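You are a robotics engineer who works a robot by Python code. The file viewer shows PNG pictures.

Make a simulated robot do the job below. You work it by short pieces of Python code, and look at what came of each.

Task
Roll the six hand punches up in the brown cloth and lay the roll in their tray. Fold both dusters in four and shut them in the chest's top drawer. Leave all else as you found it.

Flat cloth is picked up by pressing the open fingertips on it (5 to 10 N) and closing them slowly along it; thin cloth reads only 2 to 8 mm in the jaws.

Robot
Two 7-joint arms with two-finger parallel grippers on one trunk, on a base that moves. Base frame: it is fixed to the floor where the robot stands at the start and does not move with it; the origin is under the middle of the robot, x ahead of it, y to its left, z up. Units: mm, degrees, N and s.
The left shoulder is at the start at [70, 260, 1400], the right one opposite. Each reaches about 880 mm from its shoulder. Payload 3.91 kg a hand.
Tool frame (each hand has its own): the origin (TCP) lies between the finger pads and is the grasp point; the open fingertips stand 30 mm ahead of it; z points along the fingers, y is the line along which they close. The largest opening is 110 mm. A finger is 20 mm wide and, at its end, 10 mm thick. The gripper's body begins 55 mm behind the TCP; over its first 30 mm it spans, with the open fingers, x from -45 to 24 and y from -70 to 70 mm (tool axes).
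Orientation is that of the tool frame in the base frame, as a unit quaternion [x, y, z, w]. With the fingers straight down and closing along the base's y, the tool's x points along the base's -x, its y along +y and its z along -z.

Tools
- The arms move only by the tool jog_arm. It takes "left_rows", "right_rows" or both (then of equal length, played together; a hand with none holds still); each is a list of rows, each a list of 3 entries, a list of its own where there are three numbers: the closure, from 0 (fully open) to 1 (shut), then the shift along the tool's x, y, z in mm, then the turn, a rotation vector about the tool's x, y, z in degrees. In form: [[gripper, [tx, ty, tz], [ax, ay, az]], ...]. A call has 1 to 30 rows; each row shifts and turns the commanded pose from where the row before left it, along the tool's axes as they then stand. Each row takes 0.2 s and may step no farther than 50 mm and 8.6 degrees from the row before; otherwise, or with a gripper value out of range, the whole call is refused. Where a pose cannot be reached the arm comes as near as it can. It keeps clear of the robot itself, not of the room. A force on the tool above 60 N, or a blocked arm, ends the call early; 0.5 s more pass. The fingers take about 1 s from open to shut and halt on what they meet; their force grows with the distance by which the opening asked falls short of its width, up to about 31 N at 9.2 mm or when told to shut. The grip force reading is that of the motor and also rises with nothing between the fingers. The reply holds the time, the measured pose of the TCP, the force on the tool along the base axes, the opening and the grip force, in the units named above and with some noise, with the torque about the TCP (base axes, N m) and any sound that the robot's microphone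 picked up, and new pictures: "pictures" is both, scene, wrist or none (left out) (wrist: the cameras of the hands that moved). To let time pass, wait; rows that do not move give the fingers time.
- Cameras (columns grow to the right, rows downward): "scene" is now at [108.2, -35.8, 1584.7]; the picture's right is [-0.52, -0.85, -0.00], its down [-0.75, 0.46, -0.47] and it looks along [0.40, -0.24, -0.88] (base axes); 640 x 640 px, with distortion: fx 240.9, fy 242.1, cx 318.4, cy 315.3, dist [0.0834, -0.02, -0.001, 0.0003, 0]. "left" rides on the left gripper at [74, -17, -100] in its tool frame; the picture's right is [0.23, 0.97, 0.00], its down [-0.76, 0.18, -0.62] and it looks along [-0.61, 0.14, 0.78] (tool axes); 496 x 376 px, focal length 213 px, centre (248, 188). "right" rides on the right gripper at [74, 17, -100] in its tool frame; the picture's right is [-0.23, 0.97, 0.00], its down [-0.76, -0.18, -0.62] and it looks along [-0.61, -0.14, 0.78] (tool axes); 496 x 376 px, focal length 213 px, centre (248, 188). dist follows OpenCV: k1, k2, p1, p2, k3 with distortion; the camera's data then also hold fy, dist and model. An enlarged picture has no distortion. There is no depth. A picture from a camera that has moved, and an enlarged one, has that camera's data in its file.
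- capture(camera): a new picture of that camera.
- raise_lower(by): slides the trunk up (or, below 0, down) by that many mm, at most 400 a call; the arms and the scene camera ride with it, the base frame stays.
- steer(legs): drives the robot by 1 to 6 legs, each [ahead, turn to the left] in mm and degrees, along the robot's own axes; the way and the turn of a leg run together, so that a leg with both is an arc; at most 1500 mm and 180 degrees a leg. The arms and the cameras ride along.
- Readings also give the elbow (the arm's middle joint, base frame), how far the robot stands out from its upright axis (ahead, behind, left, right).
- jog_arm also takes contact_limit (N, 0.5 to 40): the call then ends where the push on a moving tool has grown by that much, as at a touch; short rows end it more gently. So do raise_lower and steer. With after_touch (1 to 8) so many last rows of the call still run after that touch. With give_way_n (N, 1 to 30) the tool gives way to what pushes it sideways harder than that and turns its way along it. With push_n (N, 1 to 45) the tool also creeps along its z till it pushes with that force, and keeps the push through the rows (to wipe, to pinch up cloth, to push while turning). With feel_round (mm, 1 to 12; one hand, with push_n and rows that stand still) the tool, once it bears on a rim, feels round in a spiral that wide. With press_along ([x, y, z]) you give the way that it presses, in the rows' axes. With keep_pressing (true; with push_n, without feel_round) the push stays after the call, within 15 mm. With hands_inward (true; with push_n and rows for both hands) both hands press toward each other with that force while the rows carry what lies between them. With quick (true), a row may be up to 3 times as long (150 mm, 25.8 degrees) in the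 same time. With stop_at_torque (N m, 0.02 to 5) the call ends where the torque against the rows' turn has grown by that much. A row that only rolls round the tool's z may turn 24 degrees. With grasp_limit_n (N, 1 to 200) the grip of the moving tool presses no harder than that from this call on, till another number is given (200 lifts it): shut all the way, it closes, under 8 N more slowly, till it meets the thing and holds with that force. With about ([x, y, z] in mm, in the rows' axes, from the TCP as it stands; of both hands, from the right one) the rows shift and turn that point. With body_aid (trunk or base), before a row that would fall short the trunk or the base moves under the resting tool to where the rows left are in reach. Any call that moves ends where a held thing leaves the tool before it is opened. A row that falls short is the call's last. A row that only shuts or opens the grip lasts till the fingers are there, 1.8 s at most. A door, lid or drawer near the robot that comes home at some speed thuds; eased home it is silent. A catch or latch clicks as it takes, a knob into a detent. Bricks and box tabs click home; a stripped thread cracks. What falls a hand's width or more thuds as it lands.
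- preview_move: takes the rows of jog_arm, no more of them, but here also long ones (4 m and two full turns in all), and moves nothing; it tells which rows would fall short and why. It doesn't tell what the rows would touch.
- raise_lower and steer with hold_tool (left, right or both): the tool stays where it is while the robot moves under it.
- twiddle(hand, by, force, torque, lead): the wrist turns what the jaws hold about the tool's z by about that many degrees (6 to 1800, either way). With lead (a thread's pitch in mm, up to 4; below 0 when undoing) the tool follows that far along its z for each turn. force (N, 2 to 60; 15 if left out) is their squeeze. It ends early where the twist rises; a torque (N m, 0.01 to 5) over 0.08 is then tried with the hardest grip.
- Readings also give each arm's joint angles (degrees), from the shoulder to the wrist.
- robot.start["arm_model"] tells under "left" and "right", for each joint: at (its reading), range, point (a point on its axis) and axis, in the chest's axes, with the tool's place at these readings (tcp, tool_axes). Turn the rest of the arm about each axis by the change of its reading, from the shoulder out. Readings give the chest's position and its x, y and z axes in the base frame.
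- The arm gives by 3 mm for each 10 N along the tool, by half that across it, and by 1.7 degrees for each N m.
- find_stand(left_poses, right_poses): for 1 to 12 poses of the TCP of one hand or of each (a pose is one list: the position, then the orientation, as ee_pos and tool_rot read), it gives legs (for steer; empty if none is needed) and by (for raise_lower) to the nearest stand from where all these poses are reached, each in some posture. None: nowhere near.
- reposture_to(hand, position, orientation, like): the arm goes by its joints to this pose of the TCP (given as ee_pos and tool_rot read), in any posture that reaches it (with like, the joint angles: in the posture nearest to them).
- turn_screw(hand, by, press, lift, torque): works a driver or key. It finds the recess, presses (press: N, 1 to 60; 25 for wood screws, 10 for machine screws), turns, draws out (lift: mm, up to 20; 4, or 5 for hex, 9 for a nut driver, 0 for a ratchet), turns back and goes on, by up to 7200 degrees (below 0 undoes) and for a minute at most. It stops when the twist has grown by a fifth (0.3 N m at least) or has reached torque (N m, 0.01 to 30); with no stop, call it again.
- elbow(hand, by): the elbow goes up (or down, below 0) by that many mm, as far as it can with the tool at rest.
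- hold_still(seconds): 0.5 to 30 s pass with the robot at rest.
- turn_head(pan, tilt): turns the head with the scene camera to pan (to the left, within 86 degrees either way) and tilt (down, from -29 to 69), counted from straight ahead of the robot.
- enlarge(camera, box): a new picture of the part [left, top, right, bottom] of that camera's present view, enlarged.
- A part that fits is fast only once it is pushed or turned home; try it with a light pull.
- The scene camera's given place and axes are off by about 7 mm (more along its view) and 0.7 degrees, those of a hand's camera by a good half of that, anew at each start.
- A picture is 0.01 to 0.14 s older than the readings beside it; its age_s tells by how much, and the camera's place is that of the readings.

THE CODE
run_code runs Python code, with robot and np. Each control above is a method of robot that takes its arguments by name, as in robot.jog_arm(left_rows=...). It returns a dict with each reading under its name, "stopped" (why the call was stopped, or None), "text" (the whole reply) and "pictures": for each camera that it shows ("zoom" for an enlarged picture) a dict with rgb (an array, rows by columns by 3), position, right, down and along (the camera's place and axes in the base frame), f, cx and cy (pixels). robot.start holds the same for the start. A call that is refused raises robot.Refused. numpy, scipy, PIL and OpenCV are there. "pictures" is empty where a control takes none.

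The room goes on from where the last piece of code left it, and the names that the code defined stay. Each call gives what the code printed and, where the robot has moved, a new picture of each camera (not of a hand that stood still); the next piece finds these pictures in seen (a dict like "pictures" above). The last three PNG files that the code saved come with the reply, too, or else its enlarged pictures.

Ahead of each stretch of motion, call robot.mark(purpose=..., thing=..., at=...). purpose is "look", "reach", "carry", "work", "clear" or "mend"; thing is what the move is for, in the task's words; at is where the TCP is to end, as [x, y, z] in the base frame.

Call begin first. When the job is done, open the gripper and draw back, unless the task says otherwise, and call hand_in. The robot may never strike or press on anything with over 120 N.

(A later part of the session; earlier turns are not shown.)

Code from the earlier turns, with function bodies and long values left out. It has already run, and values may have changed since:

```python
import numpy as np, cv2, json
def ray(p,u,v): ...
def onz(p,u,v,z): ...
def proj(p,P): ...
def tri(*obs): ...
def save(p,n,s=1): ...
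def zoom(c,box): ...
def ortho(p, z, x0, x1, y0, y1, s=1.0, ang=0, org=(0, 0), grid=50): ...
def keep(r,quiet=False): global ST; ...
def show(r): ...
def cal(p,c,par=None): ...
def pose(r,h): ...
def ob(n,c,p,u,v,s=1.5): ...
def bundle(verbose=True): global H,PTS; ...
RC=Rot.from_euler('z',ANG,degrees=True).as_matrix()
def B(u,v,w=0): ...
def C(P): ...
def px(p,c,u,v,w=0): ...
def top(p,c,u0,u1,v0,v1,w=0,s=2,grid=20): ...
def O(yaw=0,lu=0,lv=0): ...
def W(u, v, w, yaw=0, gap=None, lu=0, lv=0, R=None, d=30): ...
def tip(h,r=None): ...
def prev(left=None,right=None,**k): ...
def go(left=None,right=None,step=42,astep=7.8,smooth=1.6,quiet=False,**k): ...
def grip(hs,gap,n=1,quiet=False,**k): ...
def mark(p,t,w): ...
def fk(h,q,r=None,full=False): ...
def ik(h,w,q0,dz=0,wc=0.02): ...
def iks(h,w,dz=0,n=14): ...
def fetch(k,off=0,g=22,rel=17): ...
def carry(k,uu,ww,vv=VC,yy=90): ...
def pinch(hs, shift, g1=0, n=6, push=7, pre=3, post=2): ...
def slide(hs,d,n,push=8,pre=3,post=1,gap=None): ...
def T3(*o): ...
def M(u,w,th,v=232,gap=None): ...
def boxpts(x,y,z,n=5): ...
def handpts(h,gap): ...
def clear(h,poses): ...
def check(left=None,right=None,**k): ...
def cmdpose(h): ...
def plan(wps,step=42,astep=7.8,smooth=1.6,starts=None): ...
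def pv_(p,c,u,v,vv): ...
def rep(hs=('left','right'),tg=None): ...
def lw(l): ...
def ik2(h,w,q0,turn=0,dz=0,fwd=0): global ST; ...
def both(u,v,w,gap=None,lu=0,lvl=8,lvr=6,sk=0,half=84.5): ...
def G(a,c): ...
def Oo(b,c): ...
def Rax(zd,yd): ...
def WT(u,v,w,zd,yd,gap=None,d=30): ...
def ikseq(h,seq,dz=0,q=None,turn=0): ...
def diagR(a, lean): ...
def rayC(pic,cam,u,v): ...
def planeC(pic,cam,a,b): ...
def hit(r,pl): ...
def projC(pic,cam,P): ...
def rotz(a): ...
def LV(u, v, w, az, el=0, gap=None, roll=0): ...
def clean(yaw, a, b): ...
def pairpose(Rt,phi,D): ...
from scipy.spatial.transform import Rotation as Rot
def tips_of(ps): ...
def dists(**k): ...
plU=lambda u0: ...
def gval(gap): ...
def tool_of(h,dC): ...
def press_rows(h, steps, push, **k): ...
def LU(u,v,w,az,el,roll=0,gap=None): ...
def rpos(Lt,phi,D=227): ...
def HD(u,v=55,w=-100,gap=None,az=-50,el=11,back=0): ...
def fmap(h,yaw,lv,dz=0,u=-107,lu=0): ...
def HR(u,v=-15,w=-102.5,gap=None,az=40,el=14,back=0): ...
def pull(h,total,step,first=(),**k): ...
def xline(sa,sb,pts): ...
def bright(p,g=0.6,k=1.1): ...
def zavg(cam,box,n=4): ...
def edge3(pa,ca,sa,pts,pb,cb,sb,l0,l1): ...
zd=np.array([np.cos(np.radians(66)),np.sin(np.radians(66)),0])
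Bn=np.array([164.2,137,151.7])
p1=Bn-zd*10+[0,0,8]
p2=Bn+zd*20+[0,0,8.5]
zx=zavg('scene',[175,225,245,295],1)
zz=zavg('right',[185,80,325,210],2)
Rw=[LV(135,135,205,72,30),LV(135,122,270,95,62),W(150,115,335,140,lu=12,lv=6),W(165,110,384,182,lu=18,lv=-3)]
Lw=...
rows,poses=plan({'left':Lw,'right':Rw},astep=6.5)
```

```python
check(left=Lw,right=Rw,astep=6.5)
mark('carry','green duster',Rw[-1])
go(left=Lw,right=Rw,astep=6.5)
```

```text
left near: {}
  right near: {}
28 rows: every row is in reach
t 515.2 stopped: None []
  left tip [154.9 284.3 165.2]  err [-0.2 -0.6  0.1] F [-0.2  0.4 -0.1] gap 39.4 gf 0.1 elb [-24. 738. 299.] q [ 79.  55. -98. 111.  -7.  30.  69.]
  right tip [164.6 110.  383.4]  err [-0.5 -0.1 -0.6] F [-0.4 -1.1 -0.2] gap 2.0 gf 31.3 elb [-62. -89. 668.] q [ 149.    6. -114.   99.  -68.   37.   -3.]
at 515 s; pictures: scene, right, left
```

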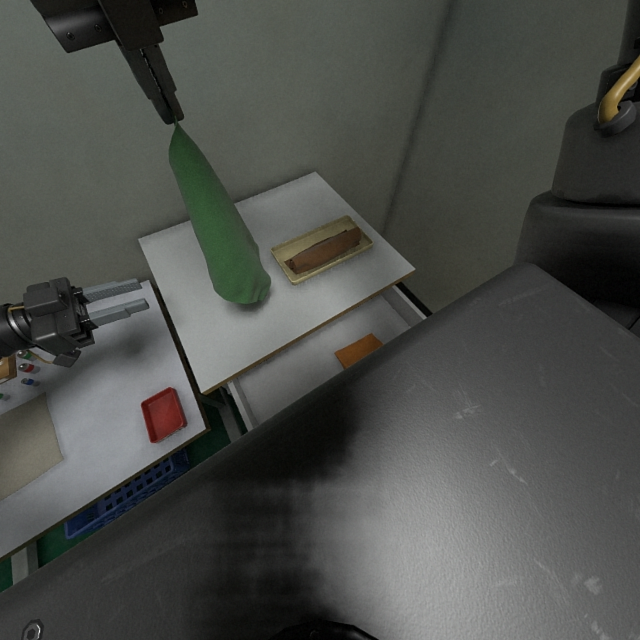

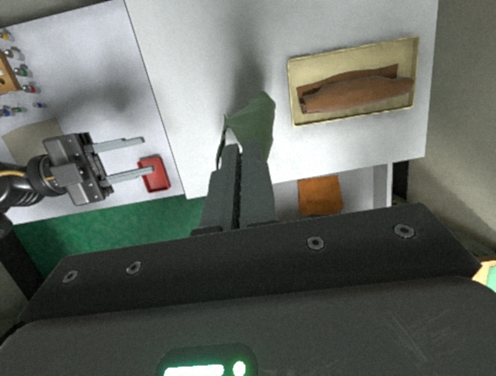

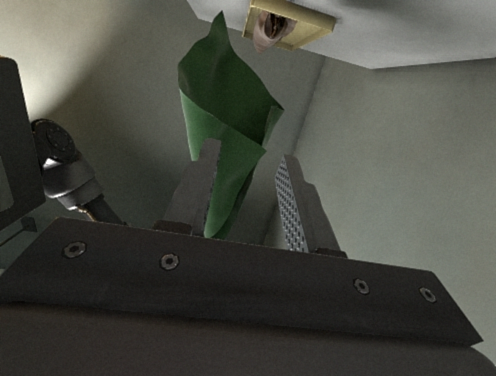

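```python
import time
time.sleep(2)
pl=robot.capture(camera='left')['pictures']['left']; pr=robot.capture(camera='right')['pictures']['right']; ps=robot.capture(camera='scene')['pictures']['scene']
zl=zavg('left',(130,0,370,250),4); zs=zavg('scene',(130,100,350,320),4); zr=zavg('right',(190,70,310,190),4)
save(bright(zl,0.6,1.2),'a.png'); save(bright(zs,0.7,1.1),'b.png'); save(bright(zr,0.6,1.1),'c.png')
print(zl['rgb'].shape,zs['rgb'].shape,zr['rgb'].shape)
```

```text
(376, 496, 3) (640, 640, 3) (376, 496, 3)
at 516 s; pictures: a.png, b.png, c.png
```

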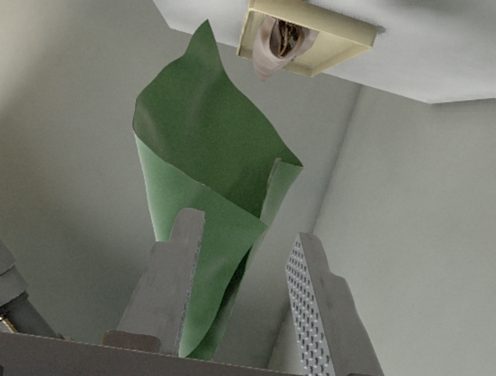

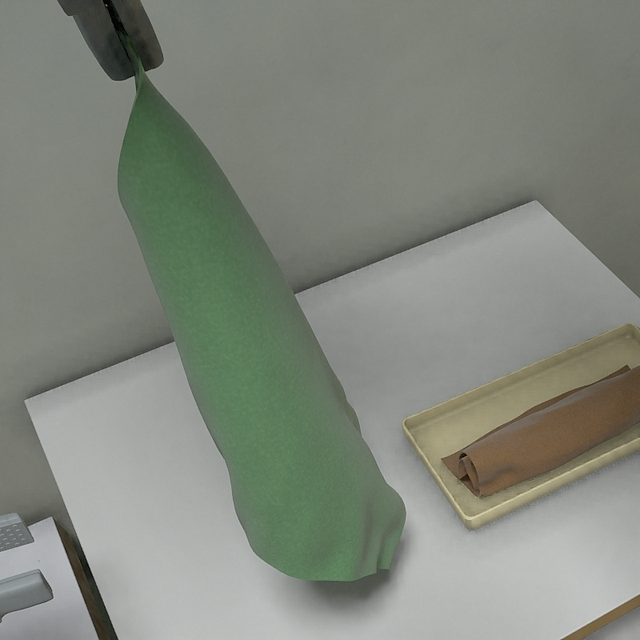

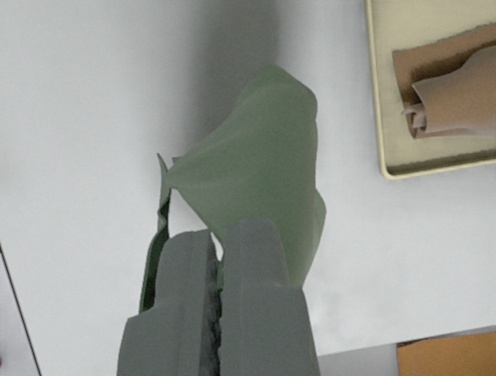

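```python
print('near corner',T3(('left',zl,265,226),('right',zr,159,153)))
print('near corner alt',T3(('left',zl,265,226),('right',zr,174,157)))
print('other',T3(('left',zl,303,167),('right',zr,272,65)))
print('other2',T3(('left',zl,278,158),('right',zr,174,157)))
print('bottom',T3(('left',zl,208,20),('scene',zs,384,570)))
zl2=zavg('left',(220,80,320,180),6); zr2=zavg('right',(200,85,260,175),6)
save(bright(zl2,0.55,1.25),'a.png',1.6); save(bright(zr2,0.6,1.1),'b.png',1.6)
```

```text
near corner (array([187.4, 146. , 195.9]), [1.7, 1.7])
near corner alt (array([186.4, 139.6, 197.5]), [0.4, 0.4])
other (array([219.2,  84.8, 145.2]), [0.5, 0.5])
other2 (array([183.3, 146.2, 138.7]), [1.5, 1.5])
bottom (array([106.3,  97.2,  54.1]), [0.7, 0.7])
at 516 s; pictures: a.png, b.png
```

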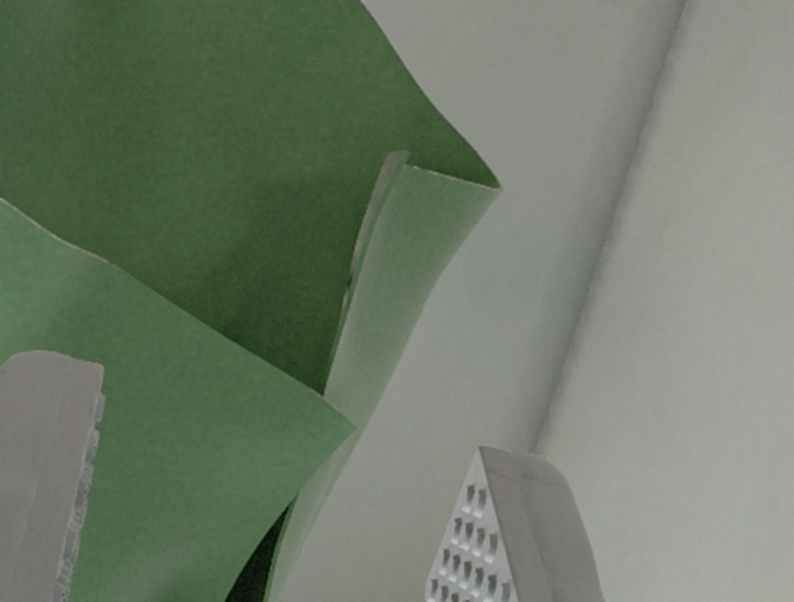

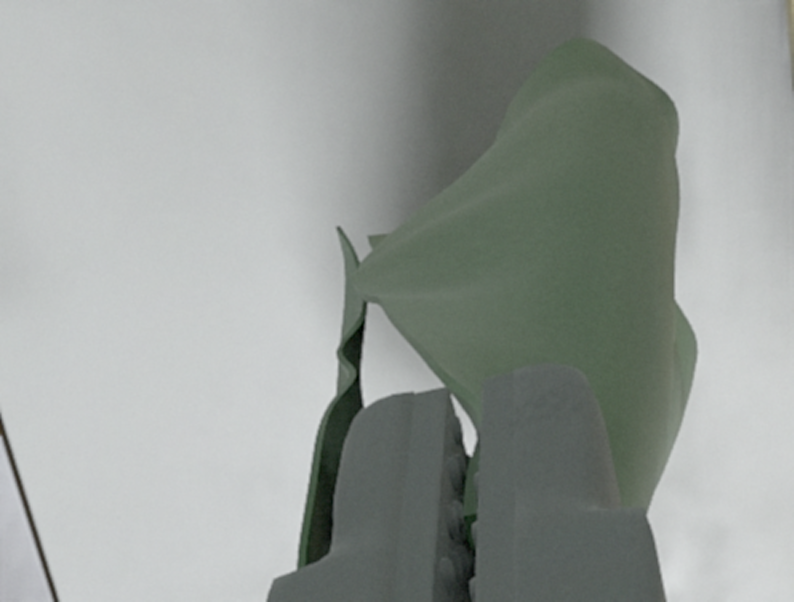

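```python
s=1.6
def Z(x,y): return ((x+0.5)/s-0.5,(y+0.5)/s-0.5)
print('near',T3(('left',zl2,*Z(357,428)),('right',zr2,*Z(338,227))))
print('c2',T3(('left',zl2,*Z(408,151)),('right',zr2,*Z(369,236))))
print('c2b',T3(('left',zl2,*Z(389,153)),('right',zr2,*Z(371,250))))
print('fold',T3(('left',zl2,*Z(501,188)),('right',zr2,*Z(580,38))))
```

```text
near (array([188.8, 146.9, 196.1]), [0.3, 0.3])
c2 (array([184.3, 147.5, 138.1]), [0.5, 0.5])
c2b (array([180.7, 147.6, 139.3]), [0.6, 0.6])
fold (array([219.8,  85.3, 145.2]), [0.1, 0.1])
at 516 s; pictures: none, as the robot has not moved
```

```python
Rw=[W(165,112,384,215,lu=17,lv=14),W(165,112,384,247,lu=8,lv=31)]
Lw=[LV(150,290,190,-92,14,gap=36)]
check(left=Lw,right=Rw,astep=5)
mark('work','green duster',Rw[-1])
go(left=Lw,right=Rw,astep=5)
time.sleep(2.5)
zl=zavg('left',(130,0,370,250),4); zs=zavg('scene',(130,100,350,320),4); zr=zavg('right',(170,50,330,210),4)
save(bright(zl,0.6,1.2),'a.png',1.5); save(bright(zs,0.7,1.1),'b.png'); save(bright(zr,0.6,1.1),'c.png',1.5)
```

```text
left near: {}
  right near: {}
16 rows: every row is in reach
t 519.8 stopped: None []
  left tip [149.7 290.  190.4]  err [-0.3  0.   0.4] F [ 0.   0.3 -0.3] gap 36.3 gf 0.0 elb [-25. 742. 323.] q [ 85.  56. -99. 112. -10.  32.  71.]
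  right tip [164.5 111.8 384.4]  err [-0.3 -0.2  0.4] F [ 0.3 -0.5 -1.4] gap 2.0 gf 30.7 elb [ -40. -233.  607.] q [ 140.   29. -112.  104.  -43.   40.  -64.]
at 521 s; pictures: scene, right, left, a.png, b.png, c.png
```

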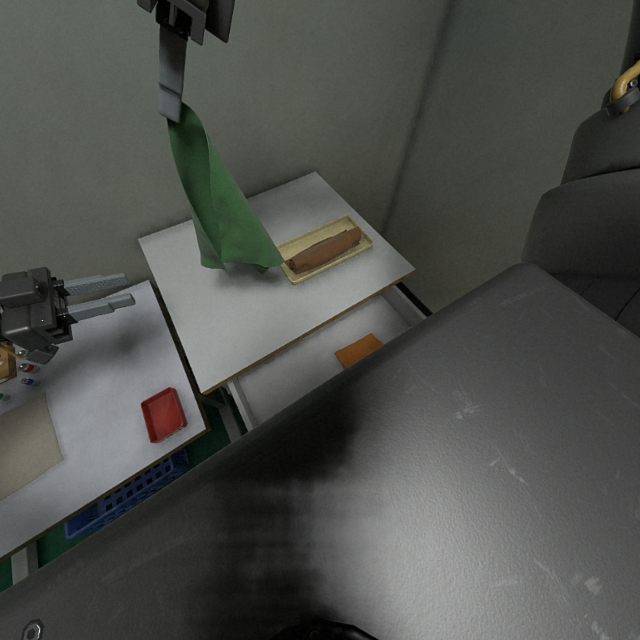

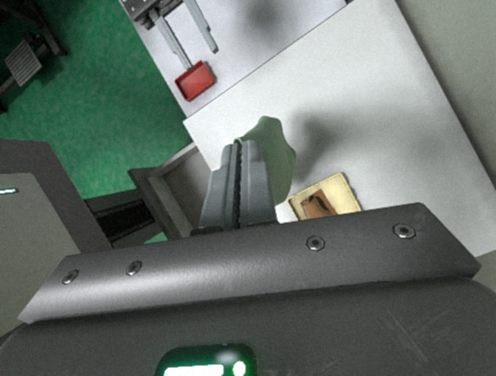

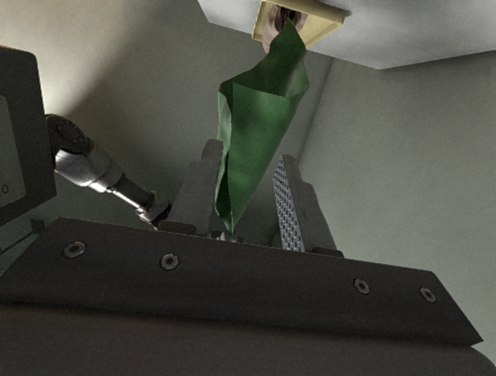

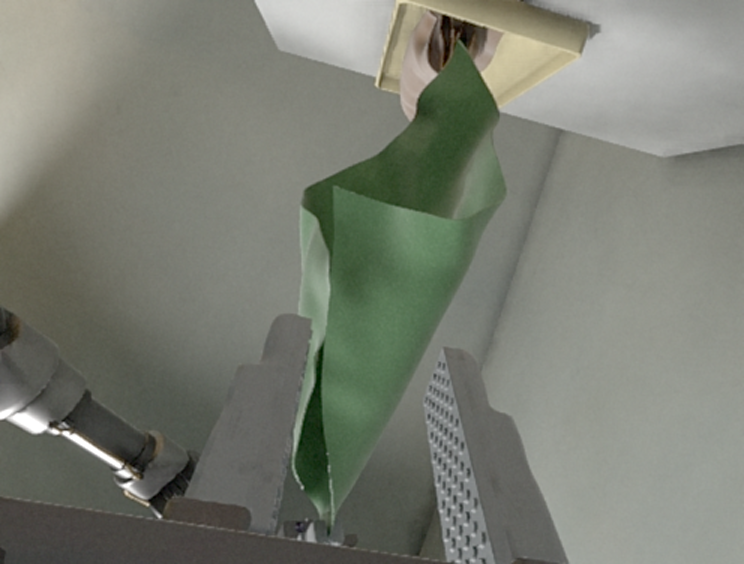

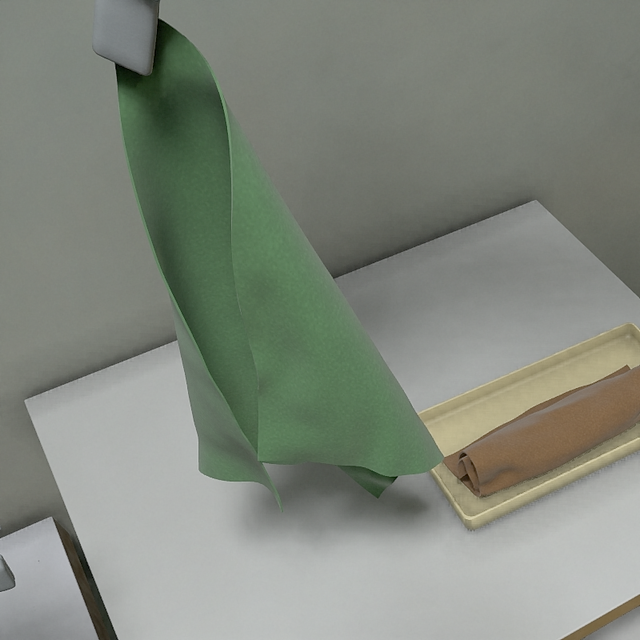

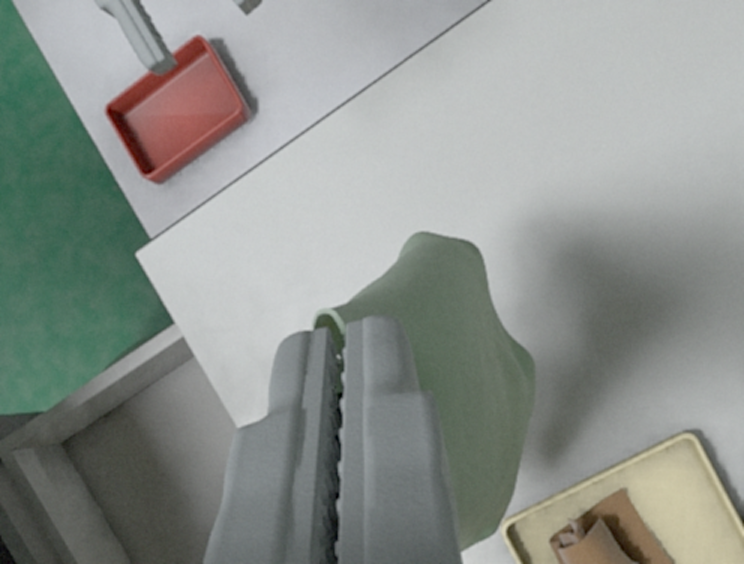

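```python
zl2=zavg('left',(180,60,290,200),6); zs2=zavg('scene',(180,220,300,300),6)
save(bright(zl2,0.55,1.25),'a.png',1.8); save(bright(zs2,0.6,1.2),'b.png',1.2)
s=1.5
print('c2',T3(('left',zl,*Z(335,185)),('scene',zs,281,512)))
print('c1',T3(('left',zl,*Z(328,252)),('scene',zs,258,461)))
print('c1fold',T3(('left',zl,*Z(302,205)),('scene',zs,443,460)))
print('c2fold',T3(('left',zl,*Z(455,219)),('scene',zs,200,472)))
print('bottom',T3(('left',zl,*Z(459,40)),('scene',zs,377,498)))
```

```text
c2 (array([123.2, 145. , 143.5]), [0.2, 0.2])
c1 (array([129. , 142.1, 180.9]), [4.9, 4.9])
c1fold (array([ 94.7,  35.6, 157.5]), [2.0, 2.0])
c2fold (array([183.9, 178.8, 146. ]), [0.0, 0.0])
bottom (array([177.6,  69.4,  47.6]), [0.2, 0.2])
at 521 s; pictures: a.png, b.png
```

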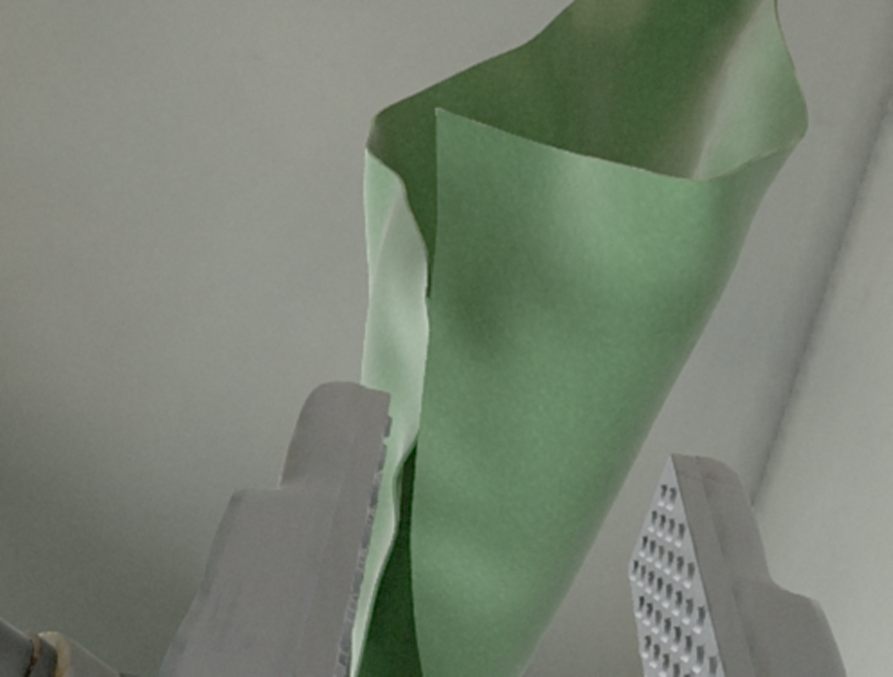

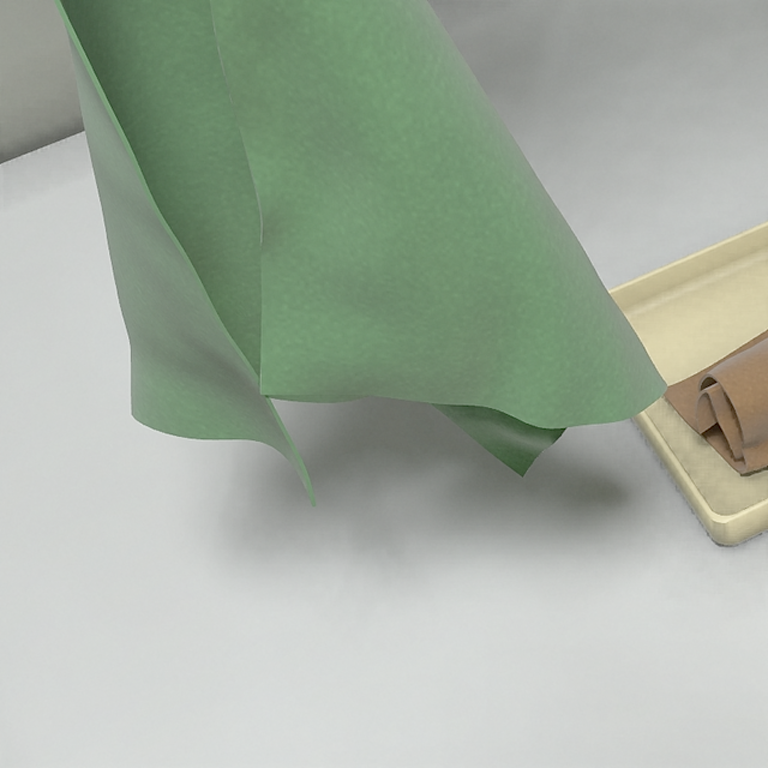

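```python
def Zs(x,y,s): return ((x+0.5)/s-0.5,(y+0.5)/s-0.5)
def along(ps,cs,xy,pl_,cl,sl,ws):
    o,d=rayC(ps,cs,*xy)
    for w in ws:
        P=o+d*((w-o[2])/d[2]); print('   ',P.round(),((np.array(projC(pl_,cl,P))+.5)*sl-.5).round())
print('scene cam',rayC(zs2,'scene',0,0)[0].round(),'left cam',rayC(zl2,'left',0,0)[0].round())
print('corner'); along(zs2,'scene',Zs(261,395,1.2),zl2,'left',1.8,(180,185,190,195,200,205))
print('hem 330,402'); along(zs2,'scene',Zs(330,402,1.2),zl2,'left',1.8,(170,175,180,185,190))
print('hem 385,397'); along(zs2,'scene',Zs(385,397,1.2),zl2,'left',1.8,(160,165,170,175,180,185))
print('hem 470,405'); along(zs2,'scene',Zs(470,405,1.2),zl2,'left',1.8,(155,160,165,170,175,180))
print('edge 262,230'); along(zs2,'scene',Zs(262,230,1.2),zl2,'left',1.8,(215,220,225,230,235,240))
print('edge2 270,400'); along(zs2,'scene',Zs(270,400,1.2),zl2,'left',1.8,(170,175,180,185,190))
print('edge2 245,355'); along(zs2,'scene',Zs(245,355,1.2),zl2,'left',1.8,(180,185,190,195,200,205))
```

```text
scene cam [-223.  151.  535.] left cam [137. 430. 151.]
corner
    [137. 142. 180.] [[464. 270.]]
    [132. 142. 185.] [[442. 285.]]
    [127. 142. 190.] [[420. 299.]]
    [122. 143. 195.] [[398. 314.]]
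    [117. 143. 200.] [[376. 328.]]
    [111. 143. 205.] [[354. 343.]]
hem 330,402
    [133. 126. 170.] [[460. 223.]]
    [128. 126. 175.] [[439. 238.]]
    [123. 126. 180.] [[418. 253.]]
    [118. 127. 185.] [[398. 267.]]
    [114. 127. 190.] [[377. 282.]]
hem 385,397
    [135. 110. 160.] [[476. 185.]]
    [131. 110. 165.] [[456. 200.]]
    [126. 111. 170.] [[437. 214.]]
    [121. 112. 175.] [[417. 229.]]
    [116. 112. 180.] [[397. 243.]]
    [112. 113. 185.] [[378. 257.]]
hem 470,405
    [123.  88. 155.] [[440. 156.]]
    [118.  89. 160.] [[421. 170.]]
    [114.  90. 165.] [[403. 184.]]
    [109.  91. 170.] [[386. 198.]]
    [105.  92. 175.] [[368. 212.]]
    [100.  93. 180.] [[350. 226.]]
edge 262,230
    [158. 120. 215.] [[511. 397.]]
    [152. 121. 220.] [[488. 410.]]
    [146. 121. 225.] [[465. 422.]]
    [140. 122. 230.] [[443. 434.]]
    [134. 122. 235.] [[420. 446.]]
    [128. 123. 240.] [[398. 458.]]
edge2 270,400
    [144. 140. 170.] [[497. 236.]]
    [139. 141. 175.] [[475. 251.]]
    [134. 141. 180.] [[453. 266.]]
    [129. 141. 185.] [[431. 281.]]
    [124. 141. 190.] [[409. 296.]]
edge2 245,355
    [154. 140. 180.] [[527. 283.]]
    [149. 141. 185.] [[503. 298.]]
    [143. 141. 190.] [[480. 312.]]
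    [138. 141. 195.] [[457. 326.]]
    [133. 141. 200.] [[435. 341.]]
    [127. 141. 205.] [[412. 355.]]
at 521 s; pictures: none, as the robot has not moved
```

```python
c0=np.array([130,142,187.]); hd=np.array([-.30,-.90,-.31]); hd/=np.linalg.norm(hd); ed=np.array([.08,-.38,.92])
def LG(s,gap=None,up=9,side=0):
    P=c0+s*hd+up*ed+side*np.array([.95,-.31,0]); return LV(*P,-108,18,gap=gap)
Lw=[LG(-75,gap=28),LG(-25,gap=26),LG(6,gap=26)]
check(left=Lw,step=25)
mark('reach','green duster',LG(21))
go(left=Lw,step=25,astep=5)
time.sleep(1.5)
zl2=zavg('left',(170,60,330,220),5); zs2=zavg('scene',(170,210,290,300),5)
save(bright(zl2,0.55,1.25),'a.png',1.8); save(bright(zs2,0.6,1.2),'b.png',1.2)
```

```text
left near: {}
9 rows: every row is in reach
t 523.0 stopped: None []
  left tip [128.2 133.2 193.2]  err [-0.7  0.  -0.1] F [-0.2  0.5  0.1] gap 26.5 gf 0.0 elb [ 78. 611. 330.] q [ 87.  31. -98. 103. -16.  32.  73.]
at 525 s; pictures: scene, left, a.png, b.png
```

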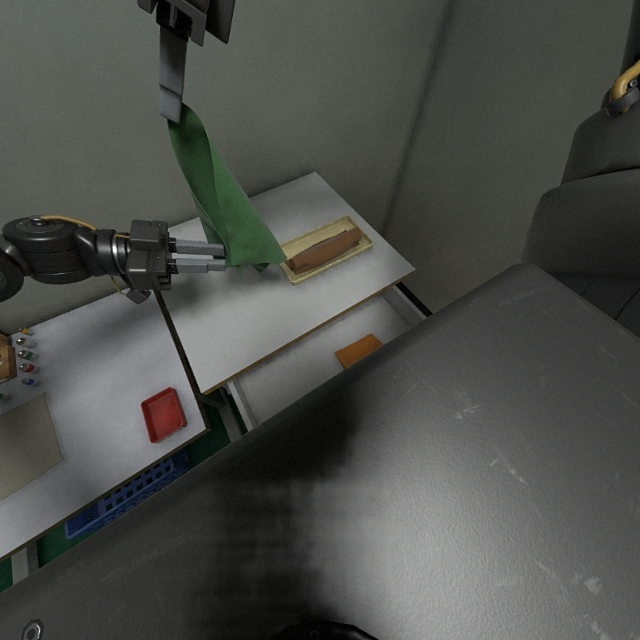

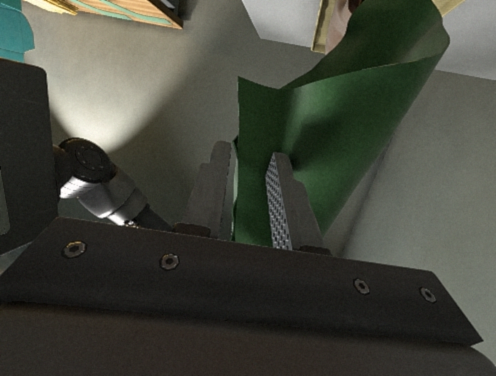

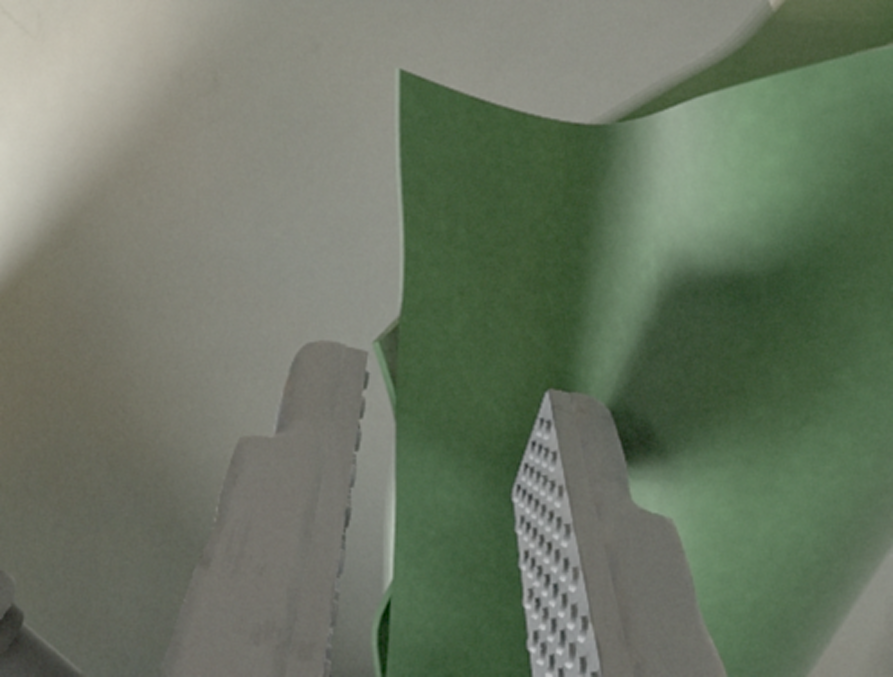

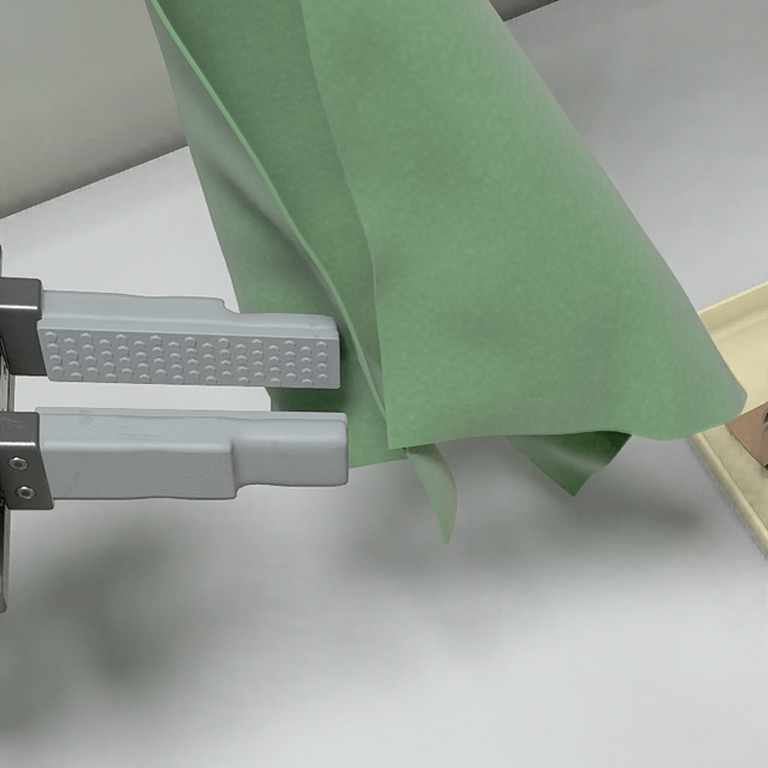

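```python
print('c1',T3(('left',zl2,*Zs(374,343,1.8)),('scene',zs2,*Zs(389,448,1.2))))
print('c2',T3(('left',zl2,*Zs(399,68,1.8)),('scene',zs2,*Zs(447,543,1.2))))
print('edge2 384,412'); along(zs2,'scene',Zs(384,412,1.2),zl2,'left',1.8,(180,185,190,195,200,205))
print('edge2 335,300'); along(zs2,'scene',Zs(335,300,1.2),zl2,'left',1.8,(205,210,215,220,225,230,235))
P,R=pose(ST,'left'); t=tip('left'); Rc=RC.T@R
print(t, Rc.round(2))
for sy in (-13,13):
    for sx in (-10,10):
        Q=t+Rc[:,0]*sx+Rc[:,1]*sy; print(sx,sy,Q.round(),((np.array(projC(zs2,'scene',Q))+.5)*1.2).round(),((np.array(projC(zl2,'left',Q))+.5)*1.8).round())
```

```text
c1 (array([113.5, 129.6, 185.7]), [0.2, 0.2])
c2 (array([108.3, 126.9, 145. ]), [0.2, 0.2])
edge2 384,412
    [133. 125. 180.] [[500. 336.]]
    [128. 126. 185.] [[463. 359.]]
    [123. 126. 190.] [[427. 381.]]
    [118. 126. 195.] [[393. 403.]]
    [113. 127. 200.] [[359. 424.]]
    [108. 127. 205.] [[326. 444.]]
edge2 335,300
    [154. 122. 205.] [[587. 510.]]
    [148. 123. 210.] [[547. 529.]]
    [142. 123. 215.] [[508. 547.]]
    [137. 124. 220.] [[470. 564.]]
    [131. 124. 225.] [[433. 581.]]
    [125. 125. 230.] [[397. 598.]]
    [120. 125. 235.] [[362. 614.]]
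[128.2 133.2 193.2] [[ 0.1  0.9 -0.3]
 [ 0.3 -0.3 -0.9]
 [-0.9 -0.  -0.3]]
-10 -13 [115. 134. 203.] [[352. 412.]] [[355. 451.]]
10 -13 [117. 140. 184.] [[353. 462.]] [[377. 342.]]
-10 13 [140. 126. 203.] [[345. 343.]] [[507. 481.]]
10 13 [142. 132. 184.] [[346. 394.]] [[542. 377.]]
at 525 s; pictures: none, as the robot has not moved
```

```python
import scipy.sparse as sp, scipy.linalg as sla, scipy.optimize as so
def cloth_model(na=21,nb=23,La=245.,Lb=270.,Lbend=28.,ks=4000.):
    a=np.linspace(0,La,na); b=np.linspace(0,Lb,nb); ha=a[1]; hb=b[1]; N=na*nb; I=np.arange(N).reshape(na,nb)
    uv=np.stack(np.meshgrid(a,b,indexing='ij'),-1).reshape(-1,2)
    E=[(I[:-1].ravel(),I[1:].ravel(),1.),(I[:,:-1].ravel(),I[:,1:].ravel(),1.),(I[:-1,:-1].ravel(),I[1:,1:].ravel(),.05),(I[1:,:-1].ravel(),I[:-1,1:].ravel(),.05)]
    i=np.concatenate([e[0] for e in E]); j=np.concatenate([e[1] for e in E]); k=np.concatenate([np.full(len(e[0]),e[2]) for e in E])*ks*10
    D=sp.csr_matrix((np.r_[np.ones(len(i)),-np.ones(len(i))],(np.r_[np.arange(len(i)),np.arange(len(i))],np.r_[i,j])),shape=(len(i),N))
    l0=np.linalg.norm(D@uv,axis=1)
    d1=lambda n,h: sp.diags([-1.,1.],[0,1],shape=(n-1,n))/h
    d2=lambda n,h: sp.diags([1.,-2.,1.],[0,1,2],shape=(n-2,n))/h**2
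    Daa=sp.kron(d2(na,ha),sp.eye(nb)); Dbb=sp.kron(sp.eye(na),d2(nb,hb)); Dab=sp.kron(d1(na,ha),d1(nb,hb))
    Q=((Daa.T@Daa+Dbb.T@Dbb+2*Dab.T@Dab)*ha*hb*Lbend**3).tocsr()
    m=np.ones((na,nb)); m[[0,-1]]*=.5; m[:,[0,-1]]*=.5; m=m.ravel()*ha*hb
    return dict(uv=uv,D=D,l0=l0,k=k,Q=Q,m=m,I=I)
def relax(M,X,fix,it=2500):
    D,Q,k,l0,m=M['D'],M['Q'],M['k'],M['l0'],M['m']; fr=~fix
    A=(0.03*D.T@sp.diags(k)@D+Q).toarray()[np.ix_(fr,fr)]; Li=np.linalg.inv(np.linalg.cholesky(A)); X0=X.copy(); DT=D.T.tocsr()
    def f(y):
        X=X0.copy(); X[fr]+=Li.T@y.reshape(-1,3); d=D@X; l=np.linalg.norm(d,axis=1); QX=Q@X
        e=.5*(k*(l-l0)**2).sum()+.5*(X*QX).sum()+m@X[:,2]
        g=DT@(d*(k*(l-l0)/l)[:,None])+QX; g[:,2]+=m
        return e,(Li@g[fr]).ravel()
    r=so.minimize(f,np.zeros(fr.sum()*3),jac=True,method='L-BFGS-B',options=dict(maxiter=it,maxfun=it*2,ftol=1e-14,gtol=1e-9))
    X=X0.copy(); X[fr]+=Li.T@r.x.reshape(-1,3); return X,r.nit
def clampR(ip,oop):  # x: camera side, y: opening side, z up ; returns finger dir, edge1 dir
    R=Rot.from_euler('x',oop,degrees=True).as_matrix()@Rot.from_euler('y',-ip,degrees=True).as_matrix()
    return R@np.array([0,0,-1.]),R@np.array([-1.,0,0])
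def hang(M,ip,oop,X=None,it=1500):
    uv=M['uv']; fix=(uv[:,0]<15)&(uv[:,1]<20); f,e=clampR(ip,oop)
    flat=uv[:,:1]*e+(uv[:,1:]-18)*f
    if X is None:
        r=np.linalg.norm(uv,axis=1); th=np.arctan2(uv[:,0],uv[:,1])-np.pi/4; al=np.radians(22); ph=th/np.sin(al)
        X=np.c_[-r*np.sin(al)*np.sin(ph),-r*np.sin(al)*np.cos(ph),-r*np.cos(al)]-18*f
    X=X.copy(); X[fix]=flat[fix]; return relax(M,X,fix,it)
t0=time.time()
for Lb_ in (22,30):
    M=cloth_model(Lbend=Lb_); X=None
    for ip,oop in ((32,-40),(32,-20),(32,5),(32,20),(45,0),(18,-3)):
        X,n=hang(M,ip,oop,X); G=X.reshape(21,23,3)
        print(Lb_,ip,oop,n,'c1',G[-1,0].round(),'c2',G[0,-1].round(),'e2@',G[0,18].round(),'tip',G[-1,-1].round(),'ext',X[:,:2].min(0).round(),X[:,:2].max(0).round(),round(time.time()-t0))
```

```text
22 32 -40 885 c1 [  31.   75. -206.] c2 [  -1.   89. -238.] e2@ [   3.   72. -192.] tip [ -32.  -50. -358.] ext [-79. -54.] [45. 89.] 0
22 32 -20 589 c1 [  28.   78. -203.] c2 [   5.   93. -236.] e2@ [   9.   75. -190.] tip [ -32.  -49. -357.] ext [-80. -52.] [45. 93.] 1
22 32 5 730 c1 [  13.   83. -201.] c2 [  -0.   97. -233.] e2@ [   5.   78. -188.] tip [ -26.  -51. -357.] ext [-81. -51.] [45. 97.] 1
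22 32 20 643 c1 [  -1.   87. -200.] c2 [  -8.  100. -231.] e2@ [  -0.   81. -186.] tip [ -19.  -52. -357.] ext [-81. -52.] [ 46. 100.] 1
22 45 0 666 c1 [  -7.   92. -206.] c2 [ -21.   95. -233.] e2@ [ -11.   77. -188.] tip [  -8.  -51. -360.] ext [-77. -52.] [50. 95.] 1
22 18 -3 797 c1 [  43.   60. -197.] c2 [  16.   87. -237.] e2@ [  17.   70. -191.] tip [ -48.  -43. -353.] ext [-81. -54.] [43. 87.] 2
30 32 -40 700 c1 [ -26.  116. -195.] c2 [  68.   86. -227.] e2@ [  57.   66. -184.] tip [ -33.  -50. -358.] ext [-86. -53.] [ 68. 116.] 2
30 32 -20 523 c1 [ -37.  118. -190.] c2 [  70.   90. -225.] e2@ [  59.   69. -182.] tip [ -33.  -48. -358.] ext [-88. -50.] [ 70. 118.] 2
30 32 5 501 c1 [ -65.  112. -187.] c2 [  61.  102. -223.] e2@ [  52.   80. -180.] tip [ -25.  -48. -358.] ext [-93. -48.] [ 62. 112.] 2
30 32 20 576 c1 [ -85.  103. -186.] c2 [  53.  112. -220.] e2@ [  46.   87. -178.] tip [ -17.  -48. -358.] ext [-97. -49.] [ 59. 112.] 2
30 45 0 459 c1 [ -77.  106. -194.] c2 [  53.  111. -221.] e2@ [  47.   87. -179.] tip [ -10.  -48. -361.] ext [-91. -49.] [ 63. 111.] 3
30 18 -3 730 c1 [ -17.  117. -184.] c2 [  69.   80. -229.] e2@ [  57.   63. -185.] tip [ -47.  -45. -354.] ext [-90. -53.] [ 69. 117.] 3
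at 525 s; pictures: none, as the robot has not moved
```

```python
for Lb_ in (19,22):
  for ip in (32,45,58):
    M=cloth_model(Lbend=Lb_); X=None
    for oop in (5,20,30,40,50,65):
        X,n=hang(M,ip,oop,X); G=X.reshape(21,23,3)
        print(Lb_,ip,oop,'c1',G[-1,0].round(),'e2@',G[0,19].round(),'gap',round(G[0,19,0]-G[-1,0,0]),'tab',round(G[-1,0,1]-G[0,19,1]),'tip',G[-1,-1].round())
```

```text
19 32 5 c1 [  31.   59. -205.] e2@ [ -14.   75. -202.] gap -45 tab -16 tip [ -26.  -47. -357.]
19 32 20 c1 [  21.   65. -204.] e2@ [ -19.   75. -200.] gap -40 tab -10 tip [ -20.  -49. -357.]
19 32 30 c1 [  13.   70. -204.] e2@ [ -23.   75. -200.] gap -36 tab -6 tip [ -15.  -49. -357.]
19 32 40 c1 [   5.   73. -204.] e2@ [ -27.   75. -199.] gap -32 tab -1 tip [ -10.  -49. -357.]
19 32 50 c1 [  -1.   77. -204.] e2@ [ -30.   74. -198.] gap -28 tab 2 tip [  -7.  -49. -358.]
19 32 65 c1 [  -9.   81. -204.] e2@ [ -33.   74. -198.] gap -23 tab 7 tip [  -3.  -48. -358.]
19 45 5 c1 [  14.   76. -209.] e2@ [ -30.   68. -202.] gap -44 tab 8 tip [  -8.  -48. -360.]
19 45 20 c1 [  12.   77. -208.] e2@ [ -27.   69. -201.] gap -39 tab 8 tip [  -9.  -47. -360.]
19 45 30 c1 [  11.   78. -207.] e2@ [ -24.   71. -201.] gap -35 tab 7 tip [ -10.  -47. -360.]
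19 45 40 c1 [  10.   80. -207.] e2@ [ -22.   72. -200.] gap -32 tab 7 tip [ -10.  -47. -360.]
19 45 50 c1 [   8.   81. -206.] e2@ [ -20.   74. -200.] gap -28 tab 7 tip [ -11.  -46. -359.]
19 45 65 c1 [   6.   84. -205.] e2@ [ -18.   76. -199.] gap -24 tab 8 tip [ -11.  -46. -359.]
19 58 5 c1 [  -4.   85. -215.] e2@ [ -46.   54. -203.] gap -42 tab 31 tip [  10.  -45. -363.]
19 58 20 c1 [   4.   86. -213.] e2@ [ -35.   62. -202.] gap -39 tab 25 tip [   2.  -46. -362.]
19 58 30 c1 [  10.   87. -211.] e2@ [ -26.   66. -202.] gap -37 tab 21 tip [  -4.  -47. -362.]
19 58 40 c1 [  15.   86. -209.] e2@ [ -18.   70. -202.] gap -34 tab 16 tip [ -10.  -46. -362.]
19 58 50 c1 [  20.   85. -208.] e2@ [ -11.   73. -201.] gap -30 tab 13 tip [ -14.  -45. -361.]
19 58 65 c1 [  23.   85. -206.] e2@ [  -3.   76. -200.] gap -26 tab 8 tip [ -19.  -44. -360.]
22 32 5 c1 [  13.   83. -201.] e2@ [   4.   83. -199.] gap -9 tab 0 tip [ -26.  -51. -357.]
22 32 20 c1 [  -1.   87. -200.] e2@ [  -2.   85. -198.] gap -1 tab 1 tip [ -19.  -52. -357.]
22 32 30 c1 [ -11.   89. -200.] e2@ [  -7.   87. -197.] gap 4 tab 2 tip [ -14.  -52. -357.]
22 32 40 c1 [ -20.   90. -200.] e2@ [ -11.   87. -196.] gap 9 tab 3 tip [  -9.  -52. -357.]
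22 32 50 c1 [ -28.   91. -200.] e2@ [ -14.   88. -195.] gap 13 tab 3 tip [  -6.  -52. -357.]
22 32 65 c1 [ -35.   92. -200.] e2@ [ -18.   88. -195.] gap 17 tab 5 tip [  -2.  -51. -357.]
22 45 5 c1 [  -8.   93. -206.] e2@ [ -12.   82. -199.] gap -4 tab 11 tip [  -8.  -51. -360.]
22 45 20 c1 [ -10.   94. -204.] e2@ [  -8.   83. -198.] gap 2 tab 11 tip [  -9.  -51. -360.]
22 45 30 c1 [ -11.   96. -203.] e2@ [  -5.   84. -198.] gap 6 tab 11 tip [ -10.  -51. -360.]
22 45 40 c1 [ -12.   97. -203.] e2@ [  -2.   85. -197.] gap 10 tab 12 tip [ -11.  -50. -360.]
22 45 50 c1 [ -14.   98. -202.] e2@ [  -0.   86. -197.] gap 13 tab 12 tip [ -11.  -50. -359.]
22 45 65 c1 [ -15.  100. -201.] e2@ [   1.   88. -196.] gap 16 tab 12 tip [ -12.  -50. -359.]
22 58 5 c1 [ -23.   95. -212.] e2@ [ -30.   74. -200.] gap -7 tab 20 tip [   9.  -49. -362.]
22 58 20 c1 [ -14.   99. -209.] e2@ [ -15.   79. -199.] gap -1 tab 20 tip [   0.  -51. -362.]
22 58 30 c1 [  -8.  101. -208.] e2@ [  -5.   81. -199.] gap 3 tab 20 tip [  -6.  -50. -362.]
22 58 40 c1 [  -2.  102. -206.] e2@ [   5.   82. -198.] gap 7 tab 20 tip [ -12.  -49. -361.]
22 58 50 c1 [   2.  103. -204.] e2@ [  12.   82. -198.] gap 10 tab 20 tip [ -16.  -48. -361.]
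22 58 65 c1 [   7.  103. -203.] e2@ [  19.   84. -197.] gap 13 tab 19 tip [ -21.  -46. -360.]
at 525 s; pictures: none, as the robot has not moved
```

```python
def RH(u,v,w,yaw,ip,oop,gap=None):
    f,e=clampR(ip,oop); ps=np.radians(yaw); c=np.array([-np.cos(ps),-np.sin(ps),0]); o=np.array([np.sin(ps),-np.cos(ps),0]); Mx=np.c_[c,o,[0,0,1.]]
    z=Mx@f; x=-Mx@e; return WT(u,v,w,z,np.cross(z,x),gap)
a=RH(165,112,384,247,32,5); b=W(165,112,384,247,lu=8,lv=31); print(np.degrees(Rot.from_matrix(a[1].T@b[1]).magnitude()))
Rw=[RH(168,108,384,252,55,27)]
Lw=[LG(-50,gap=30)]
check(left=Lw,right=Rw,astep=4)
mark('work','green duster',Rw[-1])
go(left=Lw,right=Rw,astep=4)
time.sleep(2.5)
zl2=zavg('left',(170,60,330,220),5); zs2=zavg('scene',(160,190,300,300),5)
save(bright(zl2,0.55,1.25),'a.png',1.8); save(bright(zs2,0.6,1.2),'b.png',1.2)
```

```text
3.541622254349252
  left near: {}
  right near: {}
10 rows: every row is in reach
t 527.5 stopped: None []
  left tip [146.1 184.2 210.2]  err [ 0.4  0.6 -0.8] F [-0.4  0.2  0. ] gap 29.2 gf 0.2 elb [ 61. 646. 344.] q [ 90.  36. -98. 102. -16.  39.  72.]
  right tip [168.2 107.  383.4]  err [ 0.1 -1.  -0.7] F [ 0.9 -0.1 -1.8] gap 2.0 gf 31.2 elb [ -23. -322.  497.] q [ 122.   45. -104.  108.  -24.   38.  -50.]
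at 528 s; pictures: scene, right, left, a.png, b.png
```

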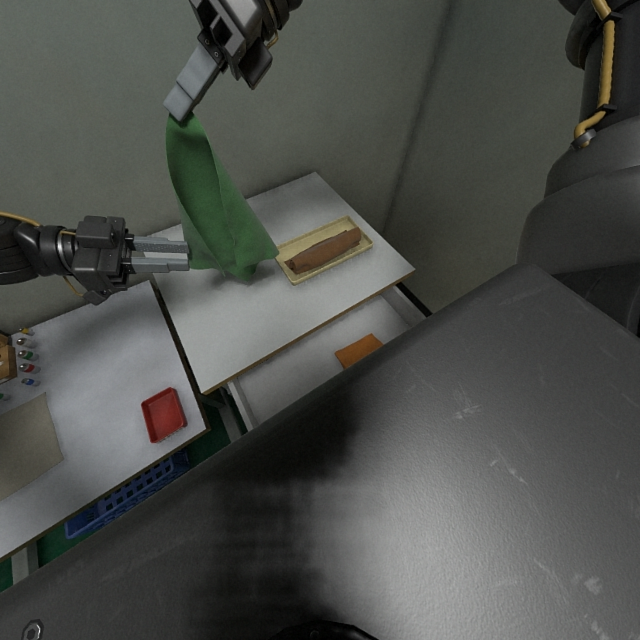

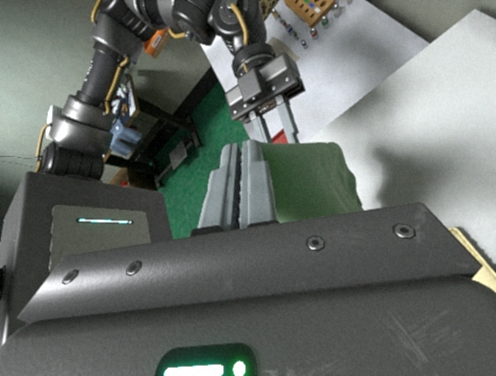

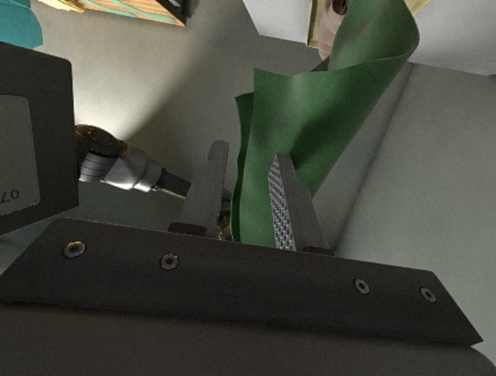

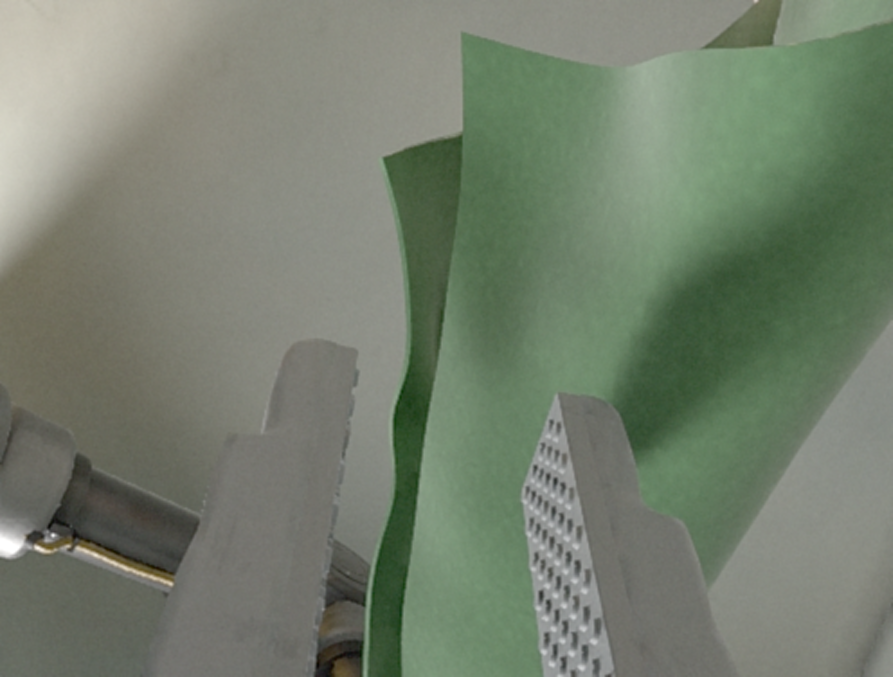

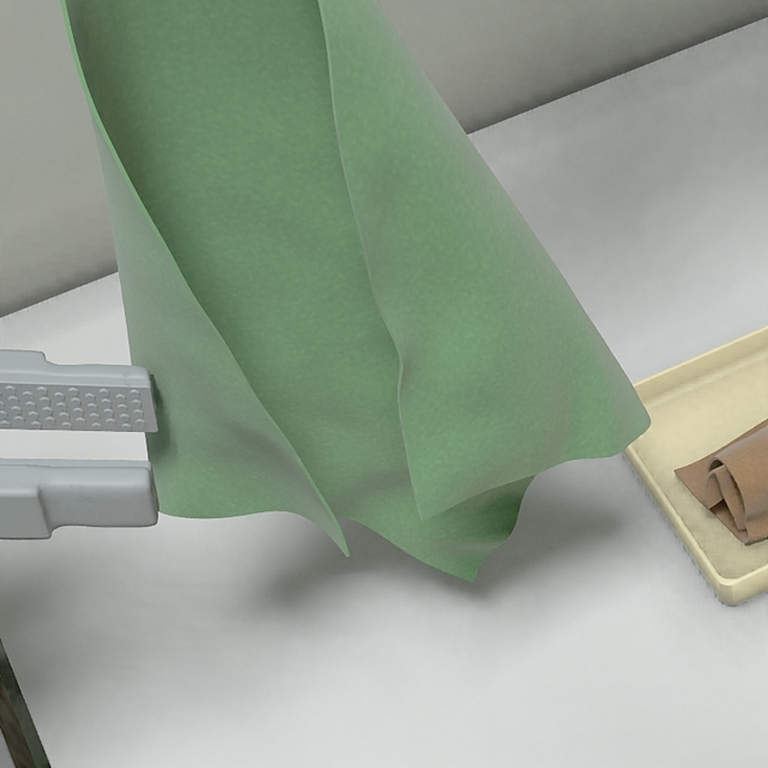

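```python
print('c1',T3(('left',zl2,*Zs(384,157,1.8)),('scene',zs2,*Zs(422,520,1.2))))
print('c2',T3(('left',zl2,*Zs(462,32,1.8)),('scene',zs2,*Zs(349,557,1.2))))
print('edge1'); edge3(zs2,'scene',1.2,[(413,480),(405,440),(399,400)],zl2,'left',1.8,(384,157),(410,290))
print('hem1'); edge3(zs2,'scene',1.2,[(450,505),(480,491),(520,478),(560,464),(610,457)],zl2,'left',1.8,(384,157),(460,133))
print('edge2'); edge3(zs2,'scene',1.2,[(325,500),(300,455),(270,410),(240,362),(200,300)],zl2,'left',1.8,(462,170),(425,440))
```

```text
c1 (array([108.6, 123.4, 173.4]), [0.0, 0.0])
c2 (array([127. , 150.1, 151.6]), [0.1, 0.1])
edge1
   (413, 480) [114. 120. 187.] [[397. 226.]]
   (405, 440) [118. 117. 199.] [[410. 288.]]
   (399, 400) [123. 113. 211.] [[421. 344.]]
hem1
   (450, 505) [113. 112. 169.] [[422. 145.]]
   (480, 491) [118. 100. 164.] [[456. 134.]]
   (520, 478) [118.  85. 161.] [[476. 128.]]
   (560, 464) [120.  70. 157.] [[497. 121.]]
   (610, 457) [113.  53. 157.] [[482. 126.]]
edge2
   (325, 500) [132. 148. 176.] [[460. 184.]]
   (300, 455) [134. 148. 197.] [[444. 298.]]
   (270, 410) [136. 149. 216.] [[430. 400.]]
   (240, 362) [138. 150. 236.] [[418. 493.]]
   (200, 300) [140. 151. 258.] [[403. 598.]]
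at 528 s; pictures: none, as the robot has not moved
```

```python
Tg=np.array([118.3,103,174.6])
def LG(s,az,gap=None,el=18,roll=-10):
    d=rotz(az)@np.array([np.cos(np.radians(el)),0,-np.sin(np.radians(el))]); return LV(*(Tg+d*s),az,el,gap=gap,roll=roll)
for az in (-72,-78,-84):
    print(az); check(left=[LG(-85,az,gap=24),LG(-45,az),LG(0,az)],step=25)
```

```text
-72
  left near: {}
11 rows: every row is in reach
-78
  left near: {}
10 rows: every row is in reach
-84
  left near: {}
9 rows: every row is in reach
at 528 s; pictures: scene
```

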